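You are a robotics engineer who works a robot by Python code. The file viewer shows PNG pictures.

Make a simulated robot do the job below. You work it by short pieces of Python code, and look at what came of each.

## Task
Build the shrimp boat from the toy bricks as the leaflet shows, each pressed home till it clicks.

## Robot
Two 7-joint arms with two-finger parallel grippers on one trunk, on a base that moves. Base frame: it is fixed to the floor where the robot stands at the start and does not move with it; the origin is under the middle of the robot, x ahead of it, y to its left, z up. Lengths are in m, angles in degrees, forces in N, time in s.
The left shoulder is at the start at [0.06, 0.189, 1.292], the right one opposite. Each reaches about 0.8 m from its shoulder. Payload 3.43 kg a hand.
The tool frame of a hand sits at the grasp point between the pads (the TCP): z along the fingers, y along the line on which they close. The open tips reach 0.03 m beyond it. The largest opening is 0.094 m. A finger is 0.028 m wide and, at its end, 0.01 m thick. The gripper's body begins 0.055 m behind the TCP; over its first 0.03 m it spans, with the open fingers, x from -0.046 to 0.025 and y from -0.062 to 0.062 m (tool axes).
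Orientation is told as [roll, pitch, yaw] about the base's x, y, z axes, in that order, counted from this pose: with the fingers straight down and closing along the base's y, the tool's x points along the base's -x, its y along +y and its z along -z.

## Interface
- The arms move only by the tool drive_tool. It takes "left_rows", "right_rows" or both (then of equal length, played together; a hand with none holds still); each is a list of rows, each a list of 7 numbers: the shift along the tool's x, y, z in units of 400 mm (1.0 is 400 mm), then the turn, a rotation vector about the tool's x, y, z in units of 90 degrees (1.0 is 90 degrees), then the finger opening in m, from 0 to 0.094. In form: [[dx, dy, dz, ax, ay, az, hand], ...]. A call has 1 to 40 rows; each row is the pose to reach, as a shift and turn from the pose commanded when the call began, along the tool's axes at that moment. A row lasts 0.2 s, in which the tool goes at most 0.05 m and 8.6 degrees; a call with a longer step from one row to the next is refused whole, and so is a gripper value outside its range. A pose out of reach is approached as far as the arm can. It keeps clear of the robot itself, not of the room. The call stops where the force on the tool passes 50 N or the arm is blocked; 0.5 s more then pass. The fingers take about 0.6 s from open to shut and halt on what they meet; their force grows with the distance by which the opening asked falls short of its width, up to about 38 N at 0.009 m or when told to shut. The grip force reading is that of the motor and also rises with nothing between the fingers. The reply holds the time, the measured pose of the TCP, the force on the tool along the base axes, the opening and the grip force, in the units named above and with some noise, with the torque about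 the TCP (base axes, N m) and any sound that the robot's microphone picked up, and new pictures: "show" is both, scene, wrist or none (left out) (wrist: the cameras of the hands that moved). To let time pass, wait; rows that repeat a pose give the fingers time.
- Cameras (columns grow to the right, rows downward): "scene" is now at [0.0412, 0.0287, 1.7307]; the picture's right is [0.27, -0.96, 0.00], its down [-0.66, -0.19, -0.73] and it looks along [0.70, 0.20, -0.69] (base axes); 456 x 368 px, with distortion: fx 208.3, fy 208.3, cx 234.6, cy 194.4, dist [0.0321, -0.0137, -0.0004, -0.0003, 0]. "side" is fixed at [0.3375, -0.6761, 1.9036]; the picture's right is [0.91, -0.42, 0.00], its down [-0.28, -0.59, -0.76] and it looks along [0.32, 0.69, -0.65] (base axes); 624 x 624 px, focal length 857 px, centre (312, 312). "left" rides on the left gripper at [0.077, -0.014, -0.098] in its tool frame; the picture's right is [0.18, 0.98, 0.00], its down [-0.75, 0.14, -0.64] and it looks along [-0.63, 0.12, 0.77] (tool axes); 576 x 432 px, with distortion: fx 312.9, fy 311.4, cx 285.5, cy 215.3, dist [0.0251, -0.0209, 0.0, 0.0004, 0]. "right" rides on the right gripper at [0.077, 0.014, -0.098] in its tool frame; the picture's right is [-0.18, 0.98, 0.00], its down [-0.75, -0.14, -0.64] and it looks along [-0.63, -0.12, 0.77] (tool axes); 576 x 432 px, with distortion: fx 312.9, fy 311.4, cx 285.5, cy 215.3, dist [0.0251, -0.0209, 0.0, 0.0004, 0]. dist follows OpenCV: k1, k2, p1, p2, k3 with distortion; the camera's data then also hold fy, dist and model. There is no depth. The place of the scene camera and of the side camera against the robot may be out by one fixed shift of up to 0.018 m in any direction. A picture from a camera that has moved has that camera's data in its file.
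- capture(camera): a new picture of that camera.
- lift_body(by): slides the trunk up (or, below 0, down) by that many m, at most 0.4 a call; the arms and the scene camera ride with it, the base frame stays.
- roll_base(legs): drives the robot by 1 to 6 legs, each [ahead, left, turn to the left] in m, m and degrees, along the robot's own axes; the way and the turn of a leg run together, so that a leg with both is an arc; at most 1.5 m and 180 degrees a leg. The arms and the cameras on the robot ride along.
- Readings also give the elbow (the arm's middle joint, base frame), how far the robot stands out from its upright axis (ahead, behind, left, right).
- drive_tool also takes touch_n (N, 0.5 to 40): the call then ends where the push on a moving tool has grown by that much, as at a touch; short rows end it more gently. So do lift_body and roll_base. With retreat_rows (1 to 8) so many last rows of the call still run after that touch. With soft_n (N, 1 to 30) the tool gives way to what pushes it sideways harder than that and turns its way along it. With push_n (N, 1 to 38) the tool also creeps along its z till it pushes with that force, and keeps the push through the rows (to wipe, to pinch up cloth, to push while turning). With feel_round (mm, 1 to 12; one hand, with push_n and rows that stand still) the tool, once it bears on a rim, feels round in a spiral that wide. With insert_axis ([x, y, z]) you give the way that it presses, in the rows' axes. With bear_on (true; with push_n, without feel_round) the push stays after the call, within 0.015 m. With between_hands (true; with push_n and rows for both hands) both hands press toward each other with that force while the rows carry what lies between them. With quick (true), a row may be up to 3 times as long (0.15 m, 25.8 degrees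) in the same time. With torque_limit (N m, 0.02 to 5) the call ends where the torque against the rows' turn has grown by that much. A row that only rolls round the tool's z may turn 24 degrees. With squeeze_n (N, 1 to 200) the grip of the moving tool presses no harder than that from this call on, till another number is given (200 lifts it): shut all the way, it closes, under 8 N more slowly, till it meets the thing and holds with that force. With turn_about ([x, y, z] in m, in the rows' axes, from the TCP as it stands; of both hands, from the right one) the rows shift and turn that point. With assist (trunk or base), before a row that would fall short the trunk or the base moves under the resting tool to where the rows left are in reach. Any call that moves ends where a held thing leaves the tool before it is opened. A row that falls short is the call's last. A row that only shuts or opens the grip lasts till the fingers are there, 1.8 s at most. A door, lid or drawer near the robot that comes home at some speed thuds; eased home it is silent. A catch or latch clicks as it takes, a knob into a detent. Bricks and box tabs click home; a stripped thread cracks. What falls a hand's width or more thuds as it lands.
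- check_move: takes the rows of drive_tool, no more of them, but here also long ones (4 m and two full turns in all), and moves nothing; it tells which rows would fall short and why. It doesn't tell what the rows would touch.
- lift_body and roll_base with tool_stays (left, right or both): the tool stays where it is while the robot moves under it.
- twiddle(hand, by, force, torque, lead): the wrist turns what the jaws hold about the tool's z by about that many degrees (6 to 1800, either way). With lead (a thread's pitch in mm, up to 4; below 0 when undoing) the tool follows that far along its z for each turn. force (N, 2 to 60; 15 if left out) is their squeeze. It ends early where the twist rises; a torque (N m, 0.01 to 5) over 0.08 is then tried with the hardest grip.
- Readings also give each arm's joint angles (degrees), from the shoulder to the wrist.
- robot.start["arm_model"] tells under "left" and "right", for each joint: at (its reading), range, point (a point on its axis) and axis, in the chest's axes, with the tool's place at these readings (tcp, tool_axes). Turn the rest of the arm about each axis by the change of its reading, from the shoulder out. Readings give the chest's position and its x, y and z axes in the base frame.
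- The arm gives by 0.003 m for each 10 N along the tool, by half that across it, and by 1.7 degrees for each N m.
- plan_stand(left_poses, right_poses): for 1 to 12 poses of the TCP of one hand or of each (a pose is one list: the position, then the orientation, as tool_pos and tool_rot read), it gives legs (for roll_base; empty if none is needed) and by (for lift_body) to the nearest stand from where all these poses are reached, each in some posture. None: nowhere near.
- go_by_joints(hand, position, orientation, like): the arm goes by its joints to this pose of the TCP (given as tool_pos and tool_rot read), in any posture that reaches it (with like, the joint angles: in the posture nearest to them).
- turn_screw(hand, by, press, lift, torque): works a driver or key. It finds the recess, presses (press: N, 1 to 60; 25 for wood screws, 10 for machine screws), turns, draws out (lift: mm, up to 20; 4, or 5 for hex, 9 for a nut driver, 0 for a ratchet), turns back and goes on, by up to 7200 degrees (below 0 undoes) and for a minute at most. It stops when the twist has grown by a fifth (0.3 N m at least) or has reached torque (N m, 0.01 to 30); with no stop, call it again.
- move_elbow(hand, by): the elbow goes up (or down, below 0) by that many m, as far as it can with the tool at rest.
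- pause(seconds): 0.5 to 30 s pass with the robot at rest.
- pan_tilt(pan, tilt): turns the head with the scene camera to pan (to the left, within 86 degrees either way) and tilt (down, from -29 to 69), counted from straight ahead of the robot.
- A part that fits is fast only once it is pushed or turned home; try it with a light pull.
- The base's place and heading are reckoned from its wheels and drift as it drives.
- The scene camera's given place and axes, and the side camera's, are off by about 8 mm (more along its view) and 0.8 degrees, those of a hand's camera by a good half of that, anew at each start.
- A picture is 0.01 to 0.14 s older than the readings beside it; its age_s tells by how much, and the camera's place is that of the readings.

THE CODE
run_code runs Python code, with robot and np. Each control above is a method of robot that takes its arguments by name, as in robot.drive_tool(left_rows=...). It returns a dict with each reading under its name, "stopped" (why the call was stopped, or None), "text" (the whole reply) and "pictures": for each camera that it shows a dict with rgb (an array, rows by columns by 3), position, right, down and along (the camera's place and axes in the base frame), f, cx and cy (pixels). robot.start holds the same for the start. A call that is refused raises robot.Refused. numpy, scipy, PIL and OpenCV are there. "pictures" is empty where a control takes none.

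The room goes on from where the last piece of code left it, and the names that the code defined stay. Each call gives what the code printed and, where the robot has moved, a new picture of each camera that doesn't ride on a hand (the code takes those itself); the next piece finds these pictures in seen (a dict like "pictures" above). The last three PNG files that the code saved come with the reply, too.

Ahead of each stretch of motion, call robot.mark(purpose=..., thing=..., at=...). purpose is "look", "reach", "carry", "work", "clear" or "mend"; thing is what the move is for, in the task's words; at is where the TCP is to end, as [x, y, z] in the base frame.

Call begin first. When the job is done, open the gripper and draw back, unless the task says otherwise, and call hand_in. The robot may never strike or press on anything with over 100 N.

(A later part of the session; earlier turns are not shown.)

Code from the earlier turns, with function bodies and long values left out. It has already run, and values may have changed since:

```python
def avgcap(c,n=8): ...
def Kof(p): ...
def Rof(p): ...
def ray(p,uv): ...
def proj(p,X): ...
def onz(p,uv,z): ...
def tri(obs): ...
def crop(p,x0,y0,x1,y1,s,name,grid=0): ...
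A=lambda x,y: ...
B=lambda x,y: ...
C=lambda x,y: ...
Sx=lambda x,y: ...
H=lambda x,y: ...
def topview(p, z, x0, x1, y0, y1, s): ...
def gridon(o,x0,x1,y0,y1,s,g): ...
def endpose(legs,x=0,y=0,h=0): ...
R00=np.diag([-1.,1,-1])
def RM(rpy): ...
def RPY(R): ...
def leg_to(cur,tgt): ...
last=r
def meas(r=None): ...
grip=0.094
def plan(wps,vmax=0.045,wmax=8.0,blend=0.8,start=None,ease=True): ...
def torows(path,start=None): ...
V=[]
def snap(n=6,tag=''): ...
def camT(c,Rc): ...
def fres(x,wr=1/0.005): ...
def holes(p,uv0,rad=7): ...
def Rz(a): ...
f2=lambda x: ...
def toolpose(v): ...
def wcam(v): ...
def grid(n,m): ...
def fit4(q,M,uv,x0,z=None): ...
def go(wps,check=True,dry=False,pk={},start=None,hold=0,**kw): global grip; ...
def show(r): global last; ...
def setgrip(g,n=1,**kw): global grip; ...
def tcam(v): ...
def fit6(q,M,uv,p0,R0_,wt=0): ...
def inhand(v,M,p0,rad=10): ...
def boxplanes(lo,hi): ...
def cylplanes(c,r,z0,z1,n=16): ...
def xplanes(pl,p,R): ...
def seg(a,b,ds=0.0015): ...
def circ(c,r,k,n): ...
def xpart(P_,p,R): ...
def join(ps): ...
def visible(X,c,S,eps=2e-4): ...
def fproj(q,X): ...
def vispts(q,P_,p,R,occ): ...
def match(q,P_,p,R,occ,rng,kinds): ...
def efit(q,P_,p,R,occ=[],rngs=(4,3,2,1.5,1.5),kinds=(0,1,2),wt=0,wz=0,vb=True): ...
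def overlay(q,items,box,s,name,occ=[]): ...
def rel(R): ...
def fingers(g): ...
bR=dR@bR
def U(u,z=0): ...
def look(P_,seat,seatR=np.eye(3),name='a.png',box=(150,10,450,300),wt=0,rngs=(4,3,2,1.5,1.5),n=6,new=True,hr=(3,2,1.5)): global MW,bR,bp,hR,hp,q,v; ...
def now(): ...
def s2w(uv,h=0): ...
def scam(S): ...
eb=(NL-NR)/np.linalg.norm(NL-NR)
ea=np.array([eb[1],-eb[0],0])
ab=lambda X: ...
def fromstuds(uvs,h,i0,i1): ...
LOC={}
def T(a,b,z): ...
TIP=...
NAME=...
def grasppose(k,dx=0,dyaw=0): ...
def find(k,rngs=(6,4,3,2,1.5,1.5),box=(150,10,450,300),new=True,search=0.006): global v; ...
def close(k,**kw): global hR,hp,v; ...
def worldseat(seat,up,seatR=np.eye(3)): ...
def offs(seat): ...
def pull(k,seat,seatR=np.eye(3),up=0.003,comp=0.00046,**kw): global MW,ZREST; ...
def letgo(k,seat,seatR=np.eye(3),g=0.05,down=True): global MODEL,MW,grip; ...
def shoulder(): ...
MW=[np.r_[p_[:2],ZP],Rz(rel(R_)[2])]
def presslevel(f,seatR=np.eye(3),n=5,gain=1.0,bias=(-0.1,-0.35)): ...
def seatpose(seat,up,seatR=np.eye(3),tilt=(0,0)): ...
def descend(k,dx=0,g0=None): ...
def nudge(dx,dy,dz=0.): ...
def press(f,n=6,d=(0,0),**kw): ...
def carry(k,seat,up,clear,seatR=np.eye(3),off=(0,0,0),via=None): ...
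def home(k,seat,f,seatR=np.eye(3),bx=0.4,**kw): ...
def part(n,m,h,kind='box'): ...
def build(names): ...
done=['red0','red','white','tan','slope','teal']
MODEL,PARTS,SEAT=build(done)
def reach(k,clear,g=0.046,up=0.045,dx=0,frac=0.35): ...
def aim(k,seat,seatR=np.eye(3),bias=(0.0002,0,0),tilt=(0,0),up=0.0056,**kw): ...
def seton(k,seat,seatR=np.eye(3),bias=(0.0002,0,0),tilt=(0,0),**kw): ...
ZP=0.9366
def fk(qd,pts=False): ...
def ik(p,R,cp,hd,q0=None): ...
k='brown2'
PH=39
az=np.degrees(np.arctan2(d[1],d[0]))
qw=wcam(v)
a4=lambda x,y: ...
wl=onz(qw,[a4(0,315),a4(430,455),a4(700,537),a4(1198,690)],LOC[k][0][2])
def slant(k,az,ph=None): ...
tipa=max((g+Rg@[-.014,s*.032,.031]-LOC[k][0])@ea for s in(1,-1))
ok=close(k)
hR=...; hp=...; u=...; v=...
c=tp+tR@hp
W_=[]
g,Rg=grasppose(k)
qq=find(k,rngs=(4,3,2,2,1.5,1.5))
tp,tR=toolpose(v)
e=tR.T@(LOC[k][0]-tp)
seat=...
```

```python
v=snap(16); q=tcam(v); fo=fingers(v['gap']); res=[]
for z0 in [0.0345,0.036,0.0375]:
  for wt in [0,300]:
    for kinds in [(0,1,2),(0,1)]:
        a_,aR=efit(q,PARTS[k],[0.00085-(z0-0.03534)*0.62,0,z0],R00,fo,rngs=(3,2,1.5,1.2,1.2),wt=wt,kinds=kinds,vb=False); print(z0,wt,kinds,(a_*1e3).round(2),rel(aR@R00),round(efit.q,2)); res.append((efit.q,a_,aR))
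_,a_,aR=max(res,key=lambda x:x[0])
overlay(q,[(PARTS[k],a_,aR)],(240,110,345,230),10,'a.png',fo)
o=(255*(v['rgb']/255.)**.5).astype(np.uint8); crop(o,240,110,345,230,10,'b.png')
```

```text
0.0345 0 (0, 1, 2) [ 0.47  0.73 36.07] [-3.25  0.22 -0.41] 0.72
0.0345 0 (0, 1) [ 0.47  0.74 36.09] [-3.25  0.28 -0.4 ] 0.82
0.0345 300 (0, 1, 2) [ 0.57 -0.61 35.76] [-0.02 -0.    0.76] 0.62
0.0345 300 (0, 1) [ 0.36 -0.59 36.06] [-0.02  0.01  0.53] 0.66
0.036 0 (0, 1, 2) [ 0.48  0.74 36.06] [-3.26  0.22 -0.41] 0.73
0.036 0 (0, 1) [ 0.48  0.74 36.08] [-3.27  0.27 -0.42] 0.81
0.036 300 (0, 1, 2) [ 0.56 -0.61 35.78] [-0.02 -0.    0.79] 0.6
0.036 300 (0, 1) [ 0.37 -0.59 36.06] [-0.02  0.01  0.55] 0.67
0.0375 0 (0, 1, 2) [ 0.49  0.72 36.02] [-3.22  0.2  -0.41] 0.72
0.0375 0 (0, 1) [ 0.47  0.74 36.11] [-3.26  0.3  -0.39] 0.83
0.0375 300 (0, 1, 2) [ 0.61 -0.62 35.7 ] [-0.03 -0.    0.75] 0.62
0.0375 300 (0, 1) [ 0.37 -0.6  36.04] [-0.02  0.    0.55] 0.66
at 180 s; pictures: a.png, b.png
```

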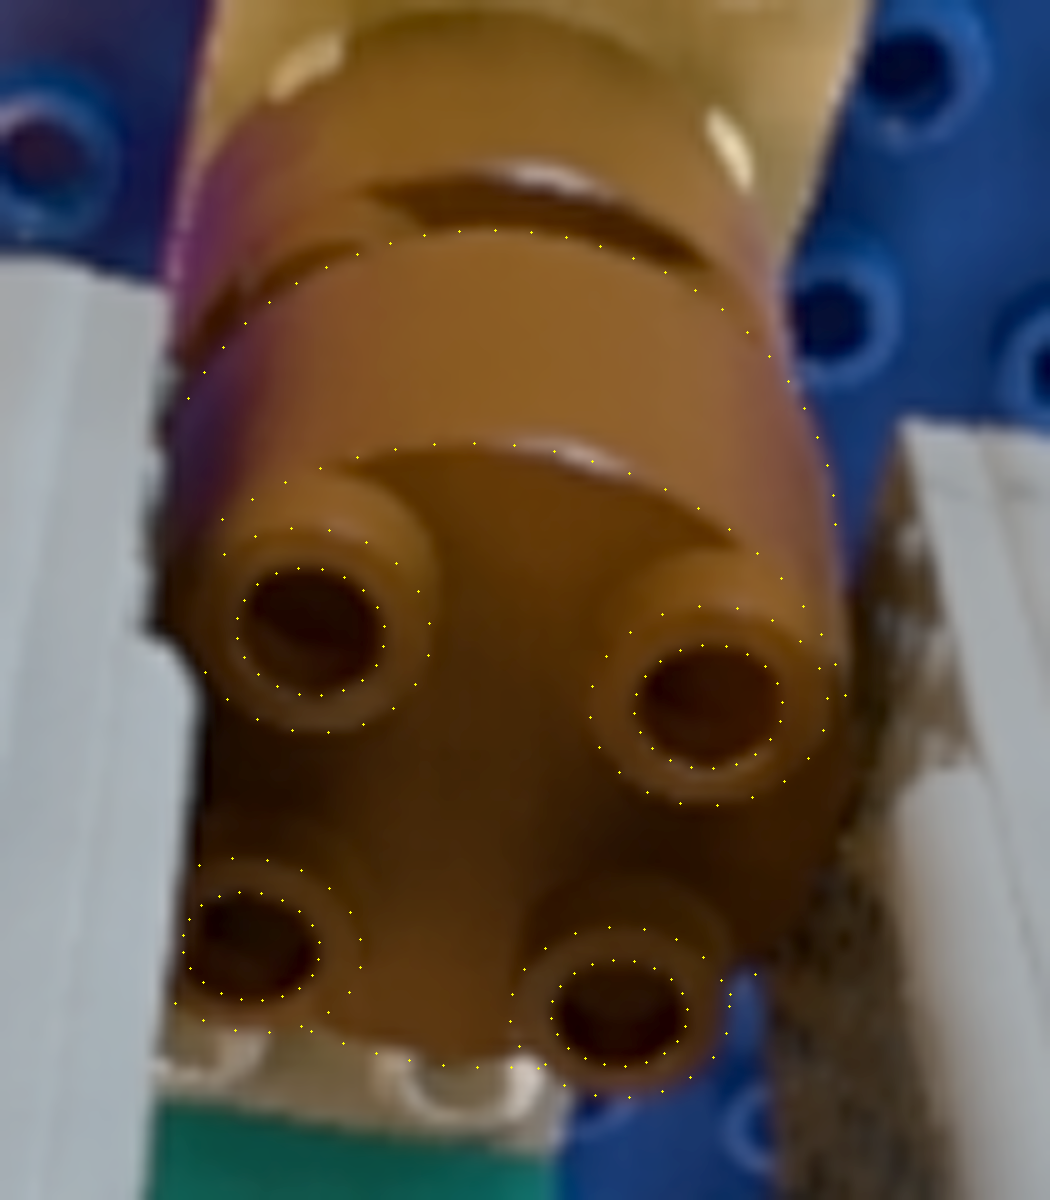

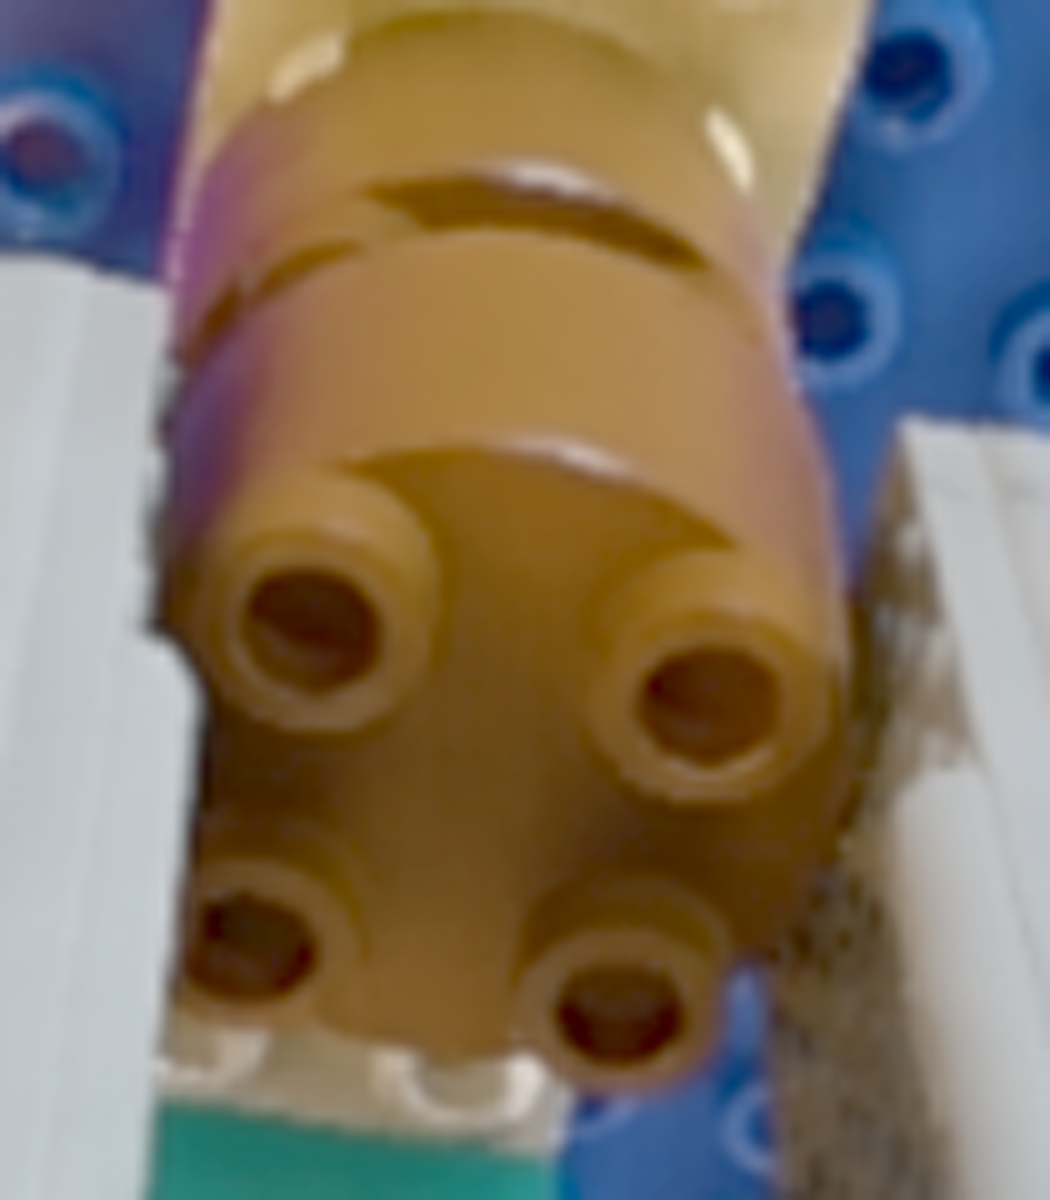

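```python
i=[j for j,x in enumerate(V) if x['tag']=='brown1 grip'][0]
for j in (i+1,i+2):
    t_,tR_=efit(tcam(V[j]),PARTS[k],[-0.00146,0.0002,0.03456],R00,fingers(0.0305),rngs=(2,1.5,1.2),vb=False); print('brown1 free fit',(t_*1e3).round(2),rel(tR_@R00),round(efit.q,2))
hp,hR=a_,aR
look(PARTS[k],seat,new=False,wt=0,hr=(1.5,1.2))
e=rel(bR.T@hR)
aim(k,seat,tilt=(-e[0]+0.0,-e[1]+0.15),bias=(0.0003,0.0001,0),up=0.0058,wt=0,hr=(1.5,1.2))
```

```text
brown1 free fit [-1.48  0.18 34.6 ] [0.12 0.16 0.02] 0.73
brown1 free fit [-1.49  0.14 34.63] [0.19 0.2  0.02] 0.72
  fit: 152/210 inl, med 0.19 px, bias -0.12 -0.13
  fit: 1068/1374 inl, med 0.26 px, bias -0.16 -0.11
  in hand [ 0.48  0.73 36.06] [-3.23  0.23 -0.44]  model [0.7431 0.3004 0.936 ] [ 0.1   0.21 11.47] moved [ 0. -0. -0.]
  OFFSET from seat mm [-0.69  0.66  7.37] deg [ 3.21 -0.34  1.65]
time: 180.5 | left_tool_pos: [0.681, 0.2897, 1.0246] | left_tool_rot: [-3.5, 0.1, 11.1] | left_contact_force: [-0.3, 0.6, -0.8] | left_torque: [0.01, 0.0, -0.01] | left_finger_gap: 0.031 | left_finger_force: 38.0 | left_joint angles: [120.8, 41.0, 9.5, 93.4, 3.6, 38.6, -49.8] | robot x, y, heading: [0.2495, -0.1029, -62.8] | chest position: [0.2545, -0.1005, 1.2341]
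  fit: 157/210 inl, med 0.19 px, bias -0.11 -0.13
  fit: 1066/1392 inl, med 0.25 px, bias -0.19 -0.05
  in hand [ 0.42  0.71 35.95] [-3.2  -0.11 -0.32]  model [0.7433 0.3004 0.9362] [-0.04  0.27 11.31] moved [ 0.2 -0.1  0.2]
  OFFSET from seat mm [0.35 0.58 6.62] deg [-0.2  -0.29  0.15]
at 181 s; pictures: scene, side, a.png
```

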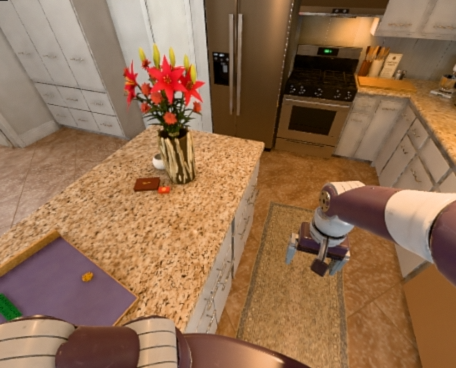

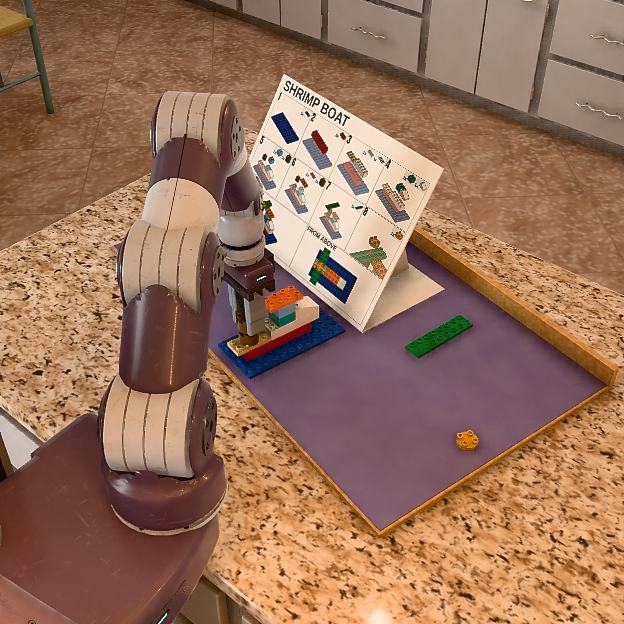

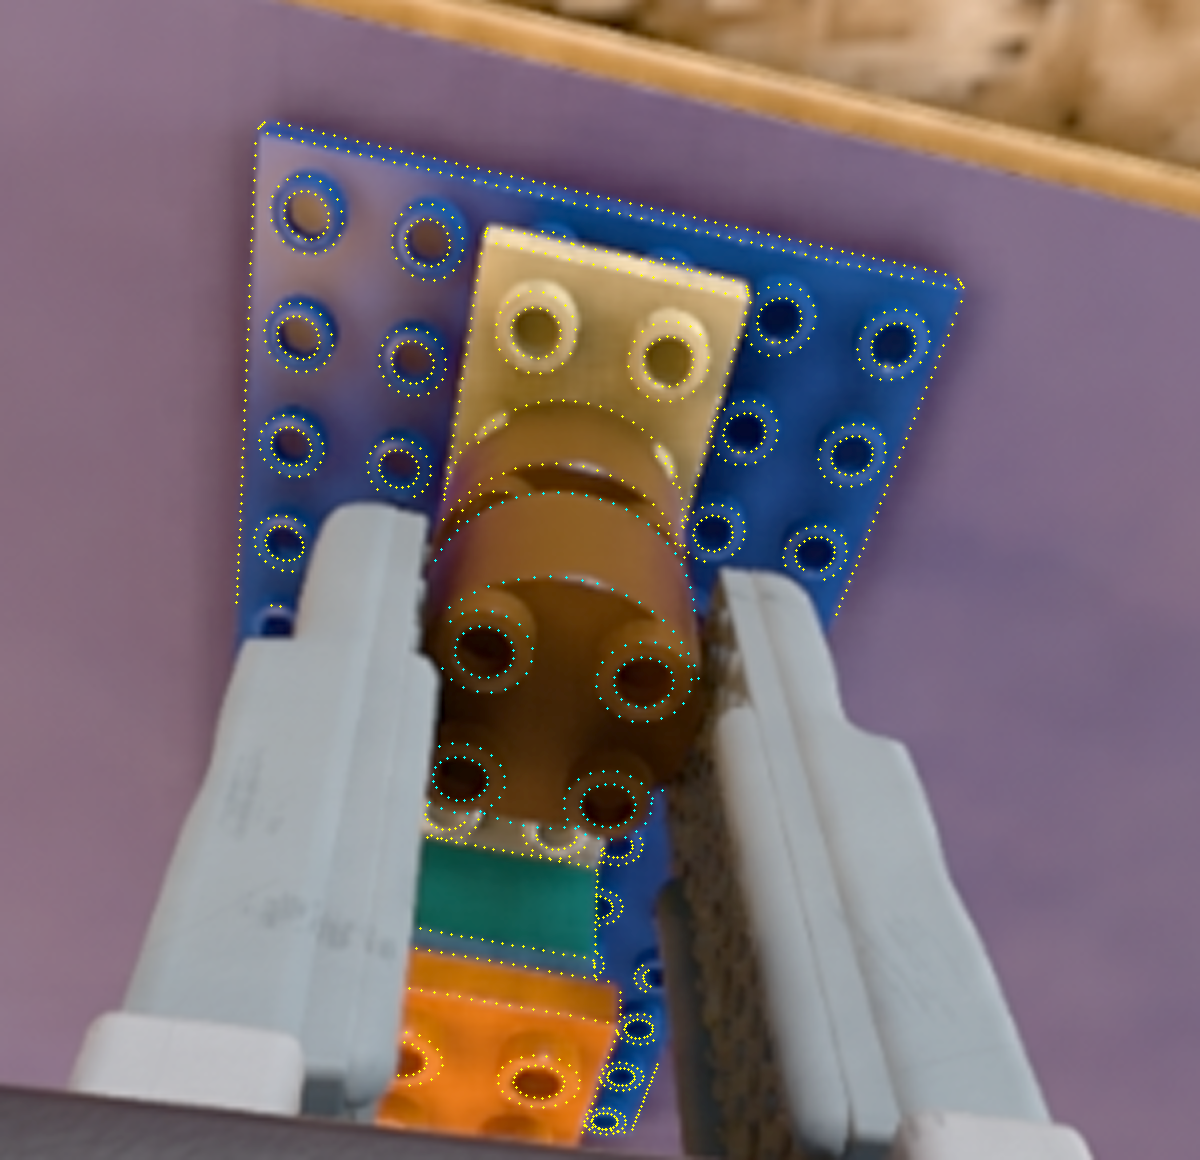

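```python
def pressv(f,n=6):
    ax=(-bR[:,2]).tolist()
    try: return press(f,n,insert_axis=ax)
    except robot.Refused as ex:
        print('refused',ex); return None
ok=seton(k,seat,bias=(0.0003,0.0001,0),wt=0,hr=(1.5,1.2)); print(ok)
if ok:
    r=pressv(24)
    if r: look(PARTS[k],seat,hr=(2,1.5,1.2))
```

```text
time: 182.0 | left_tool_pos: [0.6806, 0.2889, 1.02] | left_tool_rot: [-3.5, 0.1, 11.1] | left_contact_force: [0.1, -1.0, -0.3] | left_torque: [-0.01, 0.01, -0.02] | left_finger_gap: 0.031 | left_finger_force: 38.2 | left_joint angles: [120.8, 41.3, 9.8, 93.4, 3.7, 38.0, -49.9] | robot x, y, heading: [0.2495, -0.103, -62.8] | chest position: [0.2546, -0.1009, 1.2341] | stopped in row 5 (left hand): the force on the tool changed by as much as was asked; the commanded pose now lies on the row's line, as far along as the tool got
  fit: 144/210 inl, med 0.19 px, bias -0.10 -0.13
  fit: 1045/1339 inl, med 0.24 px, bias -0.19 -0.07
  in hand [ 0.58  0.6  35.81] [-3.    0.06 -0.3 ]  model [0.7422 0.3002 0.9366] [ 0.11  0.33 11.48] moved [-1.1 -0.1  0.4]
  OFFSET from seat mm [ 0.2  -0.11  2.48] deg [-0.4  -0.15  0.04]
True
time: 183.4 | left_tool_pos: [0.6819, 0.2891, 1.0159] | left_tool_rot: [-2.9, -0.2, 11.2] | left_contact_force: [0.4, -4.0, 24.1] | left_mean force: [0.75, -2.59, 16.47] | left_torque: [0.04, 0.12, 0.04] | left_finger_gap: 0.0309 | left_finger_force: 37.6 | left_joint angles: [120.7, 42.0, 10.1, 92.8, 3.5, 37.2, -49.6] | robot x, y, heading: [0.2495, -0.103, -62.8] | chest position: [0.2506, -0.1042, 1.234] | heard: click
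  fit: 147/209 inl, med 0.24 px, bias -0.11 -0.14
  fit: 972/1259 inl, med 0.24 px, bias -0.18 -0.06
  in hand [ 1.24  0.42 35.43] [-2.29  1.38 -0.37]  model [0.7435 0.3011 0.937 ] [ 0.03  0.19 11.46] moved [1.3 0.8 0.4]
  OFFSET from seat mm [-0.42 -0.18 -0.31] deg [-0.56  0.96  0.16]
at 183 s; pictures: scene, side, a.png
```

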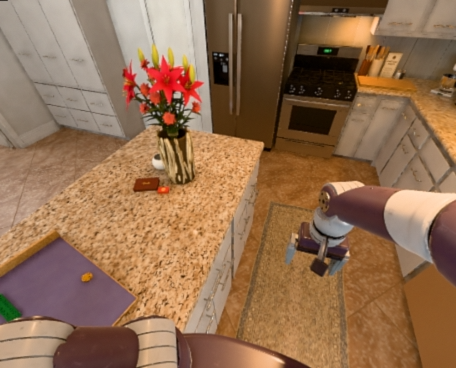

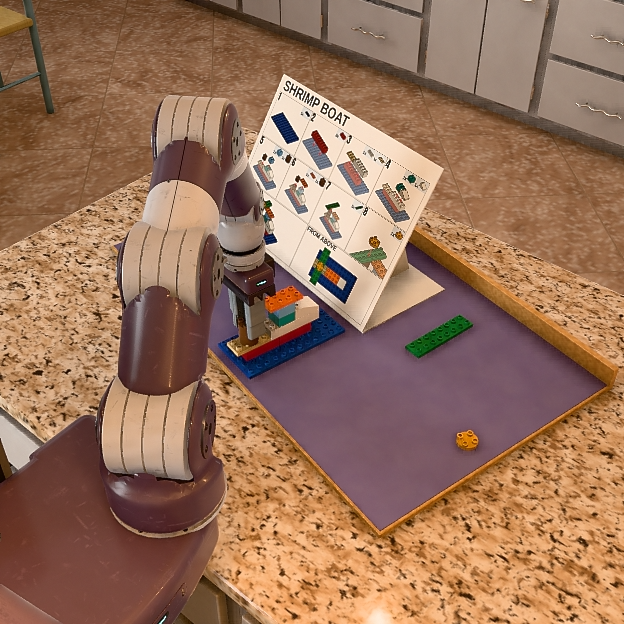

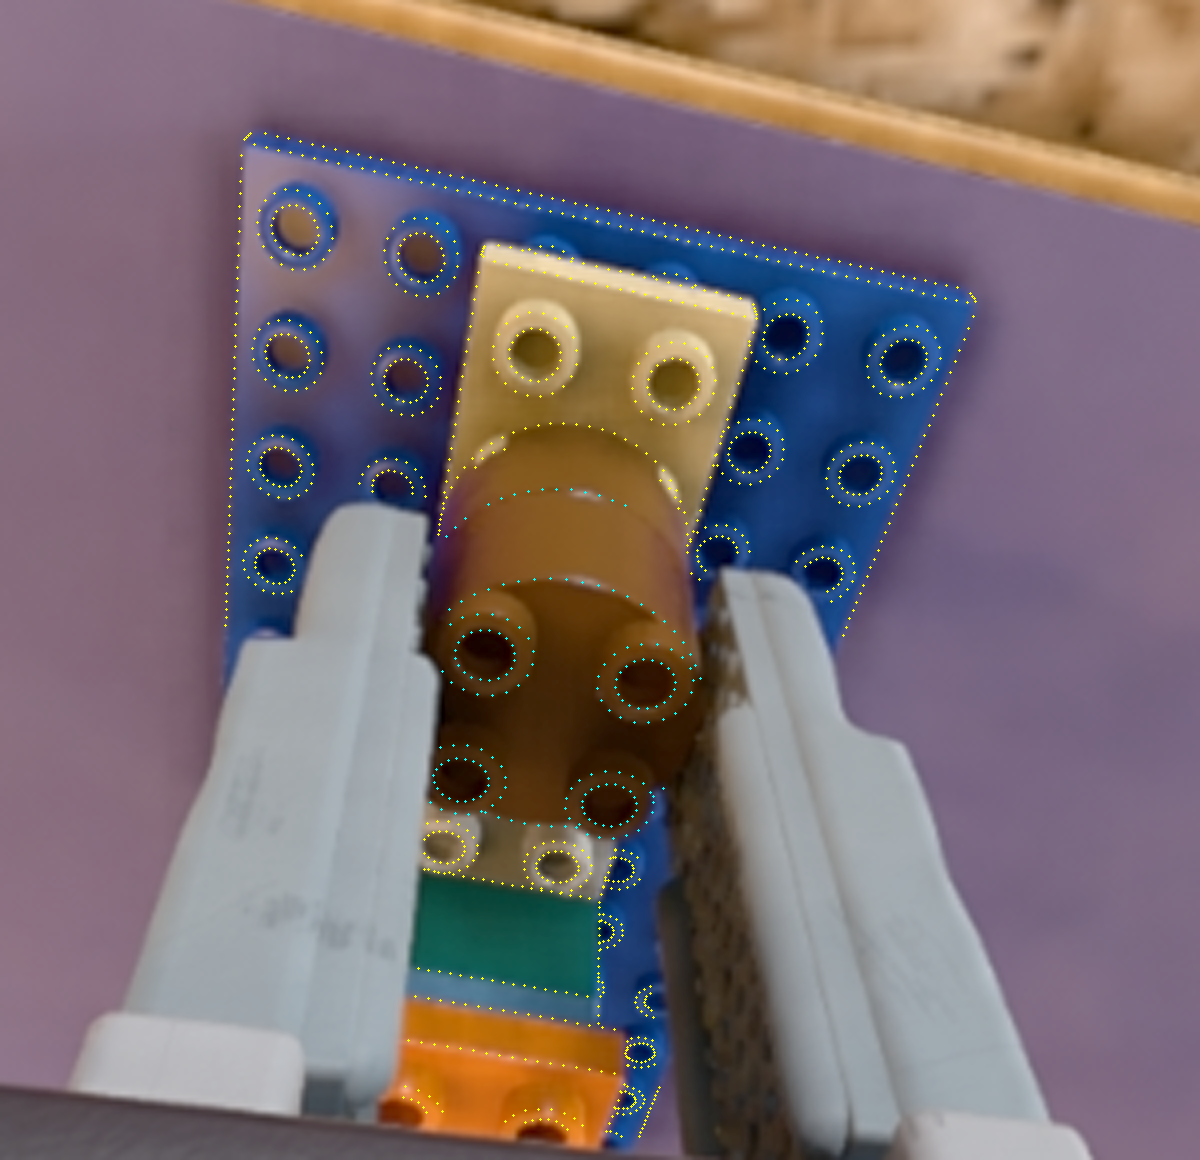

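```python
MW[0][2]=ZP; M_=[MW[0].copy(),MW[1].copy()]
ok=pull(k,seat,up=0.001,comp=0.00049,hr=(2,1.5,1.2)); print(ok)
if 'pop' not in last['text'] and offs(seat)[2]<0.3:
    letgo(k,seat,down=MW[0][2]-ZP>0.0003); done.append(k); MW[0][2]=ZP
    k='green'; GPH=8.5
    def gpose(h):
        p,y=LOC['green']; R_=RM([0,-GPH,y]); return p+Rz(y)@[0.002-0.014,0,h]-R_@[0.014,0,0.0308],R_
    g,Rg=gpose(0.0008); tp,tR=now(); zc=ZP+0.085+0.03
    print(ik(g,Rg,np.array(last['chest position']),-62.8),ik(g+[0,0,.03],Rg,np.array(last['chest position']),-62.8))
    robot.mark(purpose='reach',thing=NAME[k],at=g.tolist())
    W_=[(np.r_[tp[:2],zc],RM([0,0,11.5]),grip,0.025),(T(0.055,0.29,zc),RM([0,-2,12]),grip),(T(0.2,0.225,1.02),RM([0,-6,13]),0.046),(g+[0,0,0.028],Rg,0.046,0.035)]
    go(W_+[(g,Rg,0.046)],dry=True)
    go(W_); find(k)
```

```text
time: 184.5 | left_tool_pos: [0.6817, 0.2892, 1.0168] | left_tool_rot: [-3.3, 0.2, 11.3] | left_contact_force: [0.0, -0.2, -1.4] | left_torque: [0.01, 0.07, 0.02] | left_finger_gap: 0.0309 | left_finger_force: 37.6 | left_joint angles: [120.7, 41.5, 10.0, 93.1, 3.6, 37.8, -49.7] | robot x, y, heading: [0.2495, -0.1029, -62.8] | chest position: [0.2541, -0.101, 1.2335]
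  fit: 145/209 inl, med 0.25 px, bias -0.11 -0.18
  fit: 963/1265 inl, med 0.23 px, bias -0.17 -0.06
  in hand [ 1.4   0.35 35.27] [-2.14  1.55 -0.35]  model [0.744  0.3028 0.9371] [-0.17  0.29 11.34] moved [0.1 0.2 0.1]
  OFFSET from seat mm [-0.52 -0.15 -0.  ] deg [-1.03  1.31  0.11]
  lifted 0.5 mm; gap -0.0
False
time: 185.3 | left_tool_pos: [0.6812, 0.2897, 1.0178] | left_tool_rot: [-3.4, 0.2, 10.7] | left_contact_force: [-0.4, -0.8, -0.9] | left_torque: [-0.01, -0.02, -0.01] | left_finger_gap: 0.0498 | left_finger_force: 0.0 | left_joint angles: [120.8, 41.6, 10.0, 93.0, 3.5, 38.0, -50.2] | robot x, y, heading: [0.2495, -0.103, -62.8] | chest position: [0.2538, -0.1013, 1.2336]
(array([ 89.7,  72.1,  10.9,  36.4,   2.4,  52.3, -14.7]), np.float64(0.0)) (array([ 89.7,  67.9,  11.4,  38.2,   2.3,  54.3, -14.6]), np.float64(0.0))
check 13 every row is in reach
check 12 every row is in reach
time: 188.2 | left_tool_pos: [0.9833, 0.1959, 0.9898] | left_tool_rot: [0.1, -8.4, 13.8] | left_contact_force: [-0.4, 0.1, -0.6] | left_torque: [0.01, -0.03, 0.02] | left_finger_gap: 0.0465 | left_finger_force: 0.0 | left_joint angles: [89.7, 73.1, -2.0, 48.8, 2.3, 51.7, -14.5] | robot x, y, heading: [0.2495, -0.103, -62.8] | chest position: [0.2548, -0.1017, 1.2344]
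  found green q 0.95 [0.9839 0.1961 0.9307] 13.63 shift [-0.7 -0.3  1.4] 0.09 in tool [ 8.07 -0.97 58.34] [0.3  8.54 0.15]
at 188 s; pictures: scene, side, a.png
```

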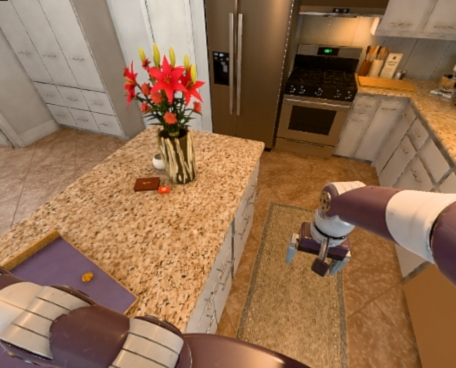

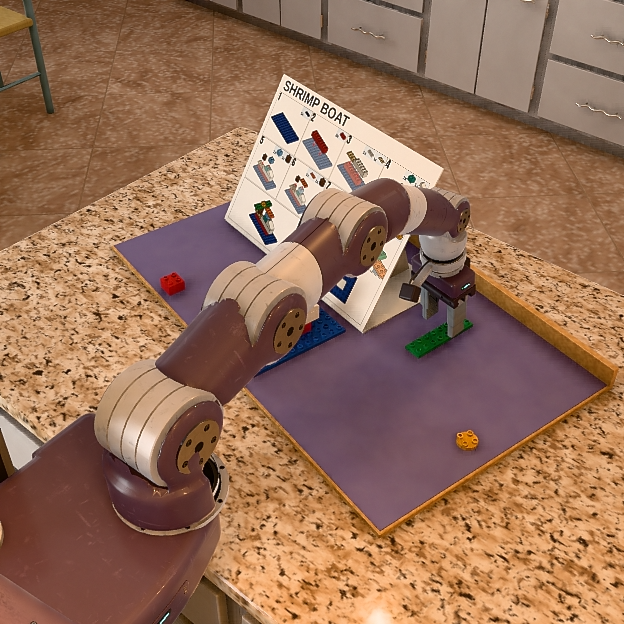

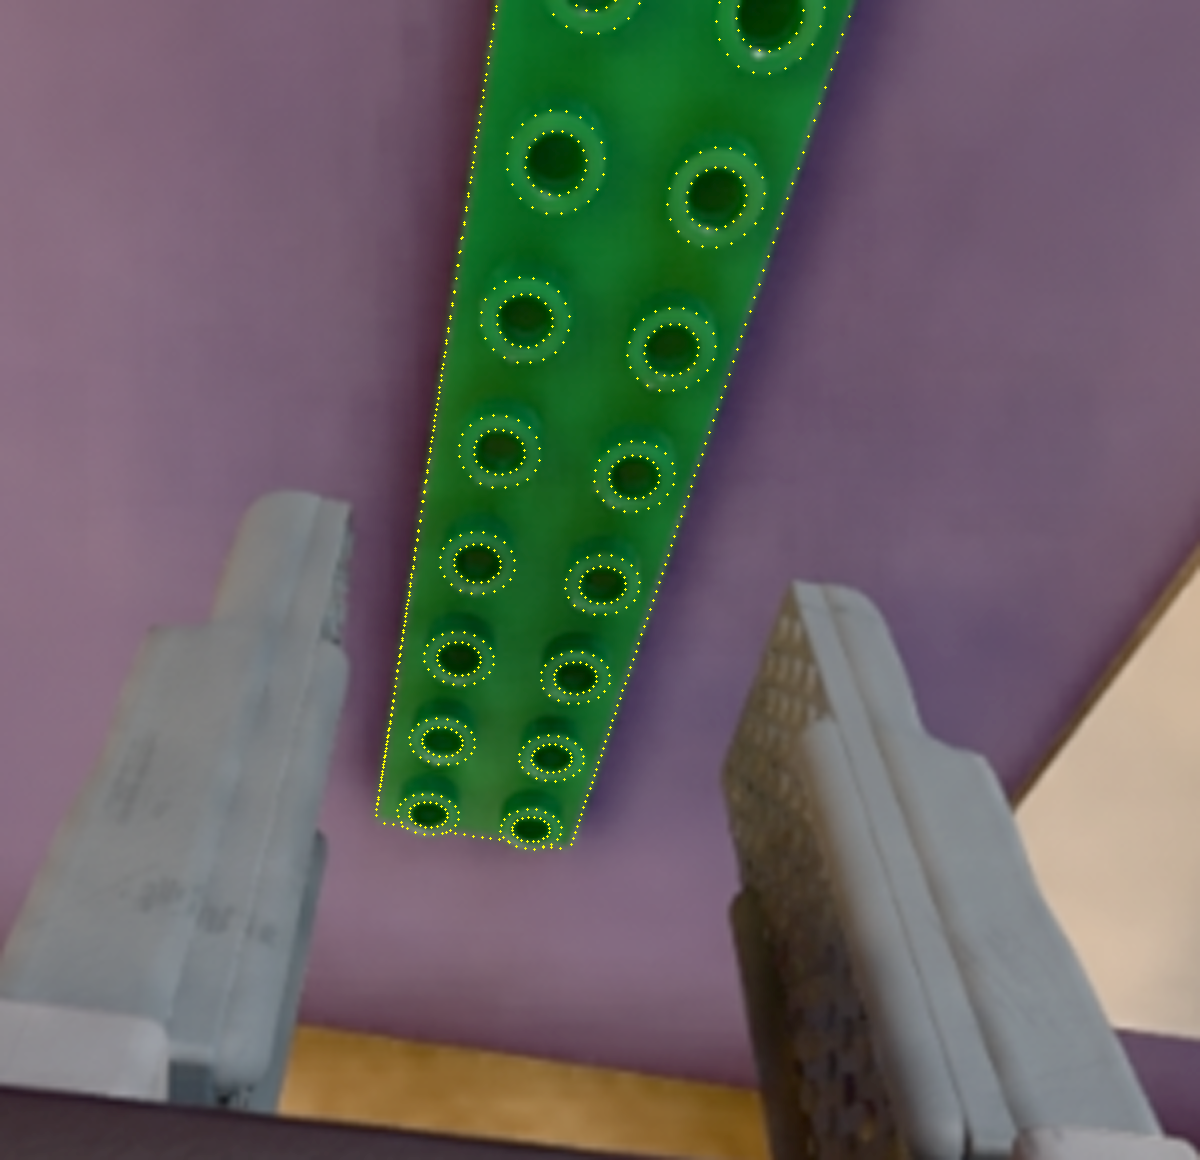

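```python
g,Rg=gpose(0.0006)
r=go([(g,Rg,grip,0.005)],touch_n=2.5,pk=dict(ease=False))
find(k,rngs=(4,3,2,2,1.5,1.5))
tp,tR=toolpose(v); e=Rz(LOC[k][1]).T@(tp+tR@[0.014,0,0.0308]-LOC[k][0]); print('low corner',e)
def close(k,wt=0,**kw):
    global hp,hR,v
    tp,tR=toolpose(v); hp=tR.T@(LOC[k][0]-tp); hp[1]=0; hR=tR.T@Rz(LOC[k][1])
    r=setgrip(0.0,**kw); v=snap(6,k+' grip'); q=tcam(v); fo=fingers(v['gap'])
    hp,hR=efit(q,PARTS[k],hp,hR,fo,rngs=(5,3,2,1.5,1.5),wt=wt); print('  in hand',(hp*1e3).round(2),rel(hR@R00))
    overlay(q,[(PARTS[k],hp,hR)],(150,10,450,300),4,'a.png',fo)
    return 0.026<r['left_finger_gap']<0.034 and efit.q>0.55
if e[2]<0.0016 and abs(e[1])<0.003: print(close(k))
```

```text
check 6 every row is in reach
time: 189.7 | left_tool_pos: [0.9806, 0.1946, 0.9636] | left_tool_rot: [0.2, -8.6, 13.8] | left_contact_force: [-0.8, 0.3, 0.3] | left_torque: [-0.01, 0.01, -0.02] | left_finger_gap: 0.0465 | left_finger_force: 0.0 | left_joint angles: [89.7, 75.0, -0.9, 48.6, 2.4, 48.8, -14.6] | robot x, y, heading: [0.2495, -0.1029, -62.8] | chest position: [0.2546, -0.1018, 1.2344]
  found green q 0.93 [0.9841 0.1963 0.9309] 13.63 shift [0.2 0.3 0.2] 0.0 in tool [ 1.59  0.3  33.85] [0.29 8.75 0.16]
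low corner [-0.0127 -0.0003  0.0011]
time: 190.5 | left_tool_pos: [0.9803, 0.1941, 0.965] | left_tool_rot: [0.2, -8.5, 13.8] | left_contact_force: [0.6, 0.1, 0.2] | left_mean force: [0.25, -0.5, 0.35] | left_torque: [0.02, -0.06, -0.04] | left_finger_gap: 0.031 | left_finger_force: 37.9 | left_joint angles: [89.7, 75.1, -1.0, 48.4, 2.5, 49.0, -14.8] | robot x, y, heading: [0.2495, -0.103, -62.8] | chest position: [0.2544, -0.1019, 1.2344]
  fit: 713/773 inl, med 0.17 px, bias -0.08 -0.04
  in hand [ 1.66 -0.   33.86] [0.61 8.75 0.12]
True
at 191 s; pictures: scene, side, a.png
```

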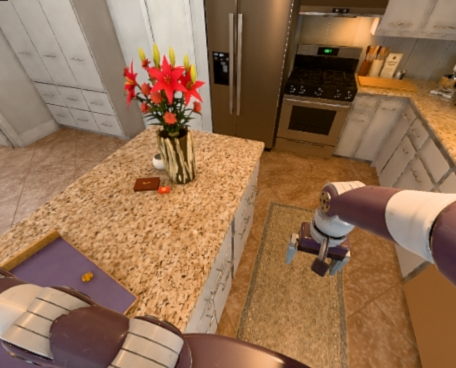

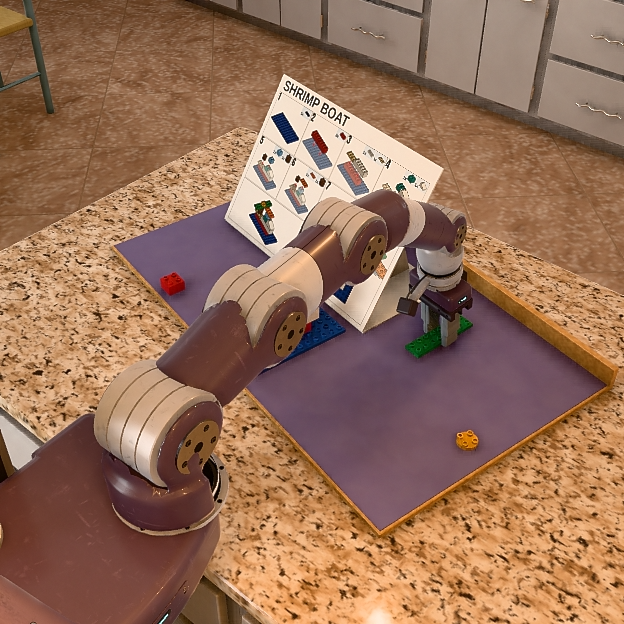

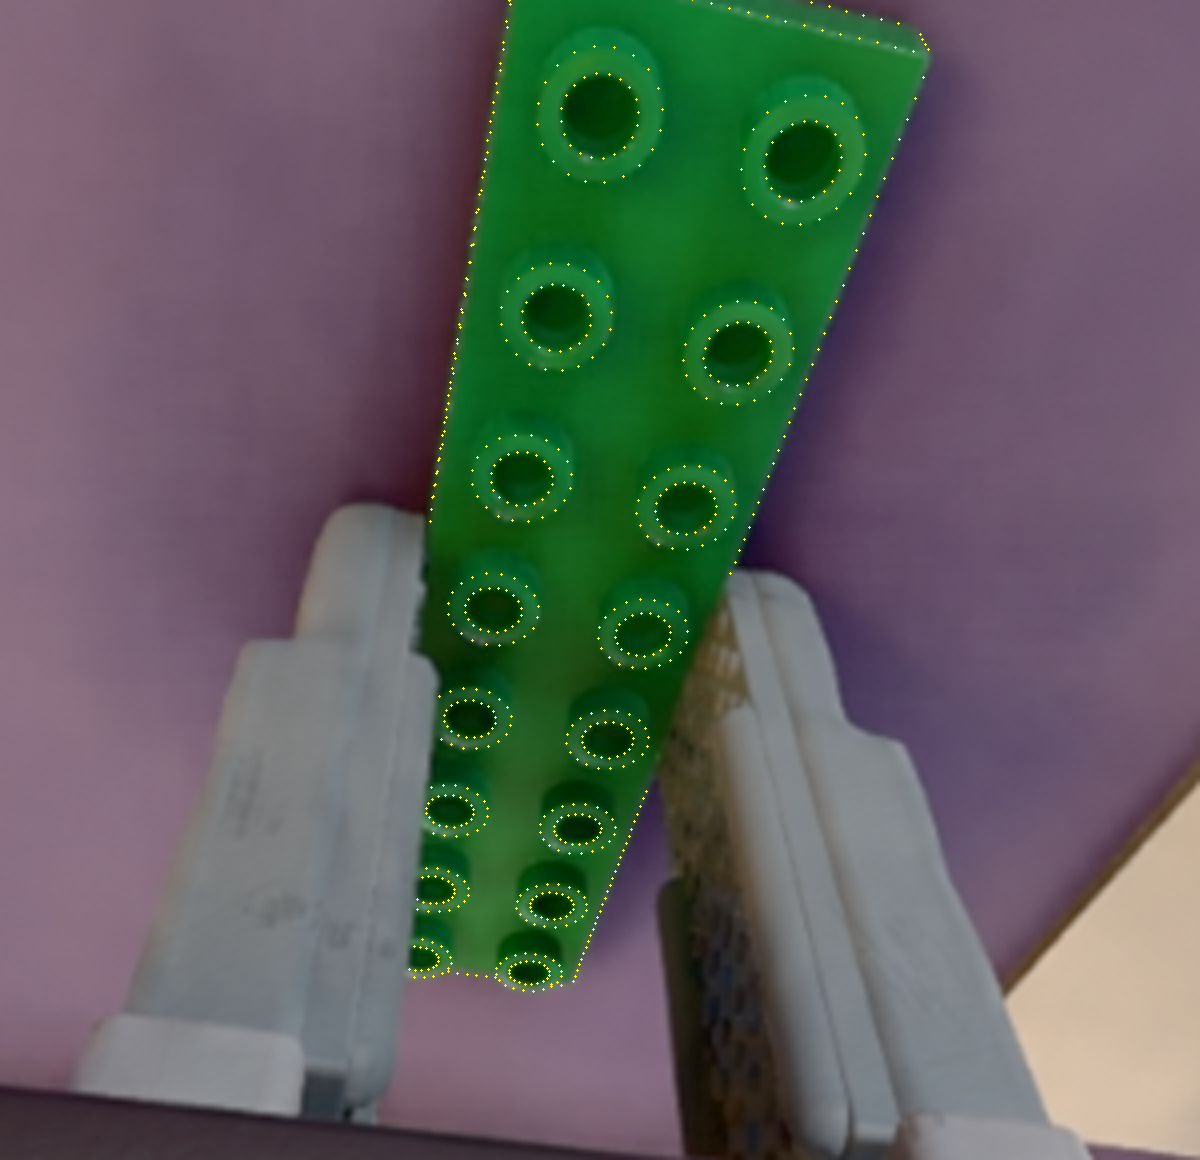

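```python
def bypart(p,yaw):
    R_=Rz(yaw)@hR.T; return np.array(p)-R_@hp,R_
seat=SEAT[k]; SR=Rz(90); MODEL=build(done)[0]; yb=rel(MW[1])[2]; sw=MW[0]+MW[1]@seat; p0,y0=LOC[k]; print(ab(sw))
W_=[(*bypart(p0+[-0.004,-0.002,0.022],y0),0,0.015),(*bypart(T(0.24,0.205,0.99),y0+15),0),(*bypart(T(0.10,0.235,ZP+0.10),y0+62),0),(*bypart(sw+[0,0,0.04]-eb*0.02,yb+90),0,0.035),(*bypart(sw+[0,0,0.029],yb+90),0,0.012)]
robot.mark(purpose='carry',thing=NAME[k],at=bypart(sw,yb+90)[0].tolist())
go(W_)
look(PARTS[k],seat,SR,rngs=(8,6,4,3,2,1.5,1.5),box=(50,0,450,300))
```

```text
[[0.0491 0.3867]]
check 17 every row is in reach
time: 194.3 | left_tool_pos: [0.6831, 0.2875, 1.0629] | left_tool_rot: [0.8, -8.3, 101.0] | left_contact_force: [0.4, 0.8, -0.4] | left_torque: [0.02, 0.01, -0.01] | left_finger_gap: 0.0309 | left_finger_force: 38.3 | left_joint angles: [116.2, 29.4, 16.2, 96.6, -12.0, 33.4, 57.3] | robot x, y, heading: [0.2495, -0.1029, -62.8] | chest position: [0.253, -0.1018, 1.2341]
  fit: 670/774 inl, med 0.21 px, bias -0.13 0.02
  fit: 1331/1724 inl, med 0.27 px, bias -0.13 -0.02
  in hand [ 1.51  0.07 34.2 ] [0.65 8.58 0.07]  model [0.7415 0.3019 0.9361] [-0.06  0.28 11.43] moved [-2.5 -0.9 -0.5]
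  OFFSET from seat mm [ 2.81  2.31 26.85] deg [-0.37 -0.09 -0.34]
at 194 s; pictures: scene, side, a.png
```

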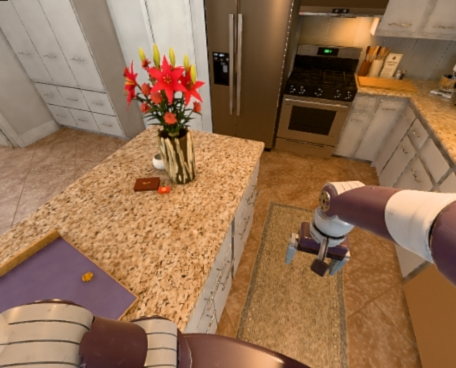

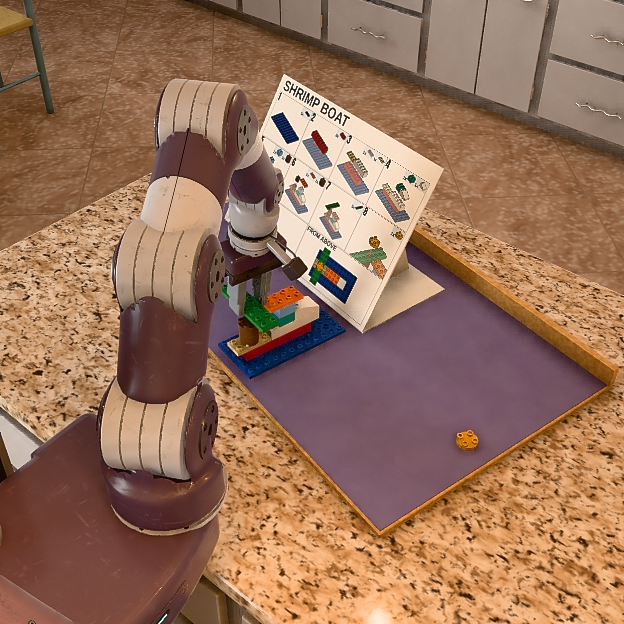

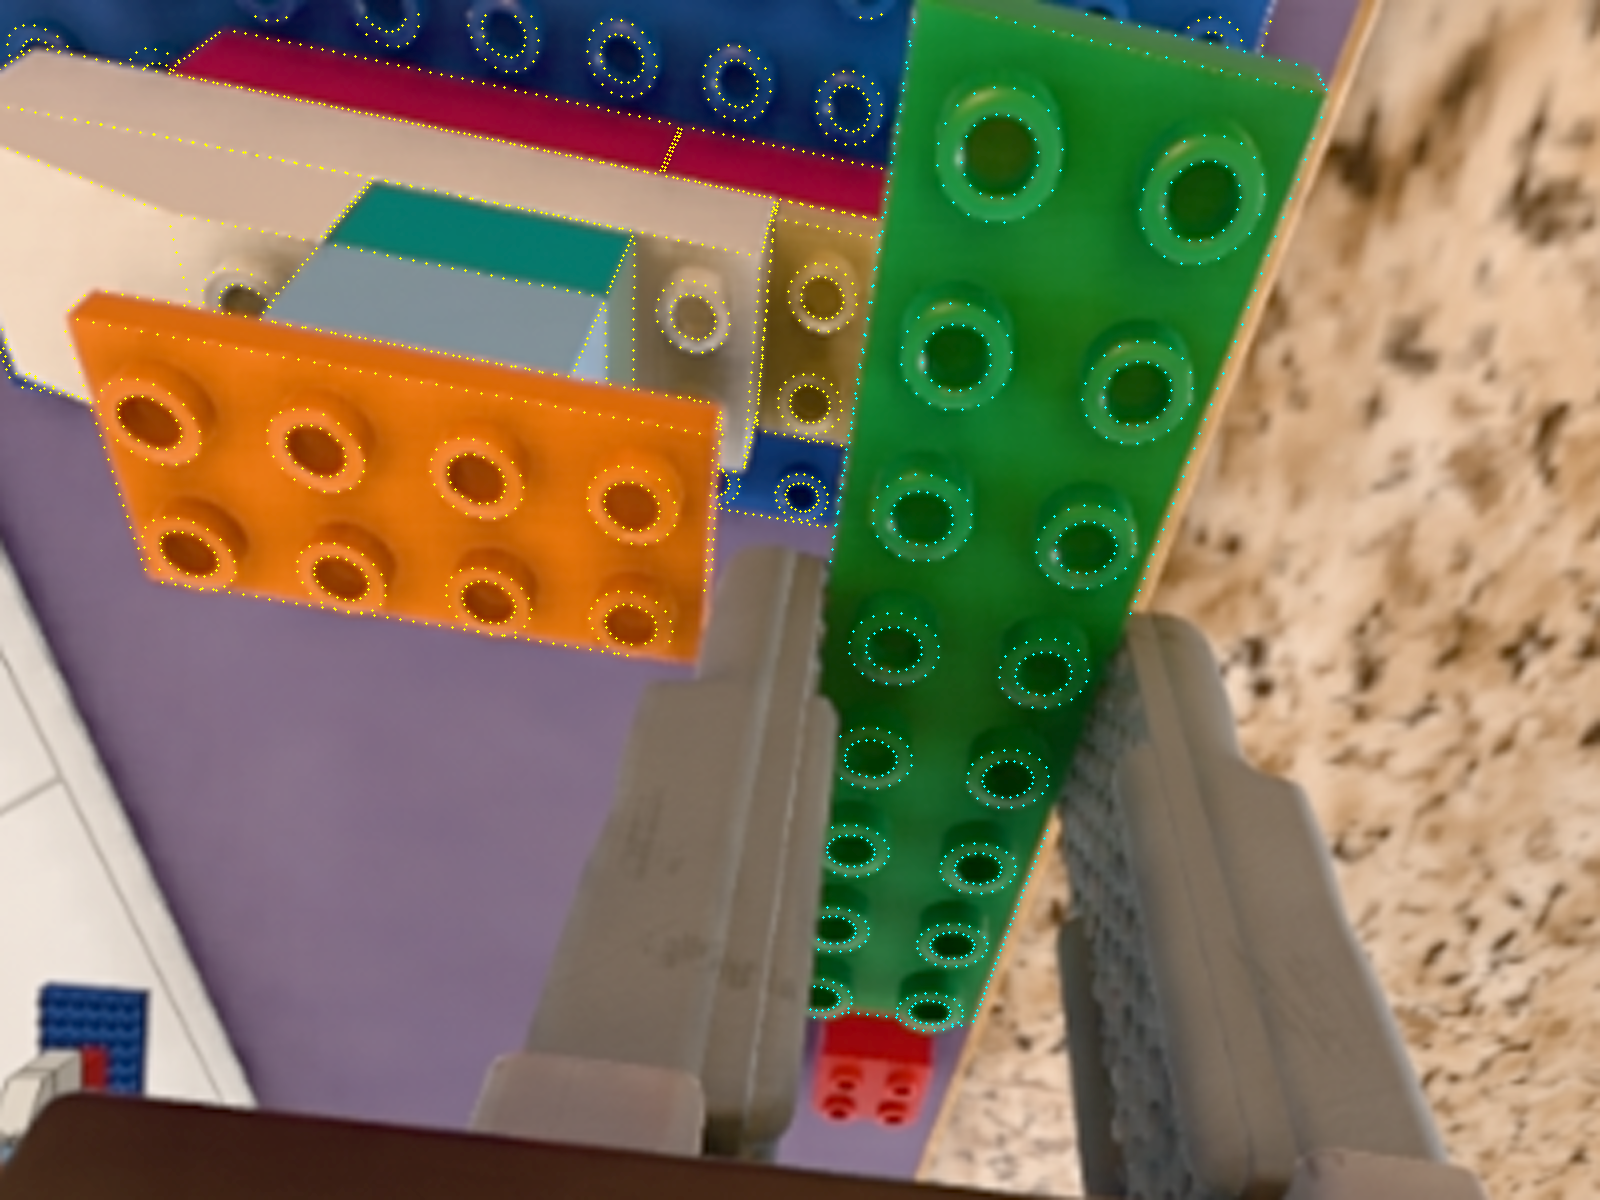

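```python
BX=dict(box=(50,0,450,300))
p1,R1=seatpose(seat,0.022,SR,(0.2,0.2)); p2,_=seatpose(seat,0.0065,SR,(0.2,0.2))
r=go([(p1,R1,0,0.004),(p2,R1,0,0.005)],touch_n=3,pk=dict(blend=0.3,ease=False),check=False)
look(PARTS[k],seat,SR,**BX)
```

```text
time: 195.8 | left_tool_pos: [0.6808, 0.2858, 1.0412] | left_tool_rot: [1.1, -8.5, 101.5] | left_contact_force: [-0.1, -0.1, -0.8] | left_torque: [0.01, -0.02, 0.03] | left_finger_gap: 0.0309 | left_finger_force: 38.5 | left_joint angles: [115.9, 30.8, 18.0, 96.8, -14.4, 30.2, 60.5] | robot x, y, heading: [0.2495, -0.1029, -62.8] | chest position: [0.253, -0.1019, 1.2341]
  fit: 653/773 inl, med 0.19 px, bias -0.12 -0.00
  fit: 1405/1735 inl, med 0.26 px, bias -0.12 -0.01
  in hand [ 1.57  0.09 34.11] [0.53 8.65 0.05]  model [0.7423 0.3033 0.9378] [-0.06  0.36 11.31] moved [0.8 1.4 1.7]
  OFFSET from seat mm [-0.07 -0.4   5.76] deg [-0.07  0.38  0.18]
at 196 s; pictures: scene, side, a.png
```

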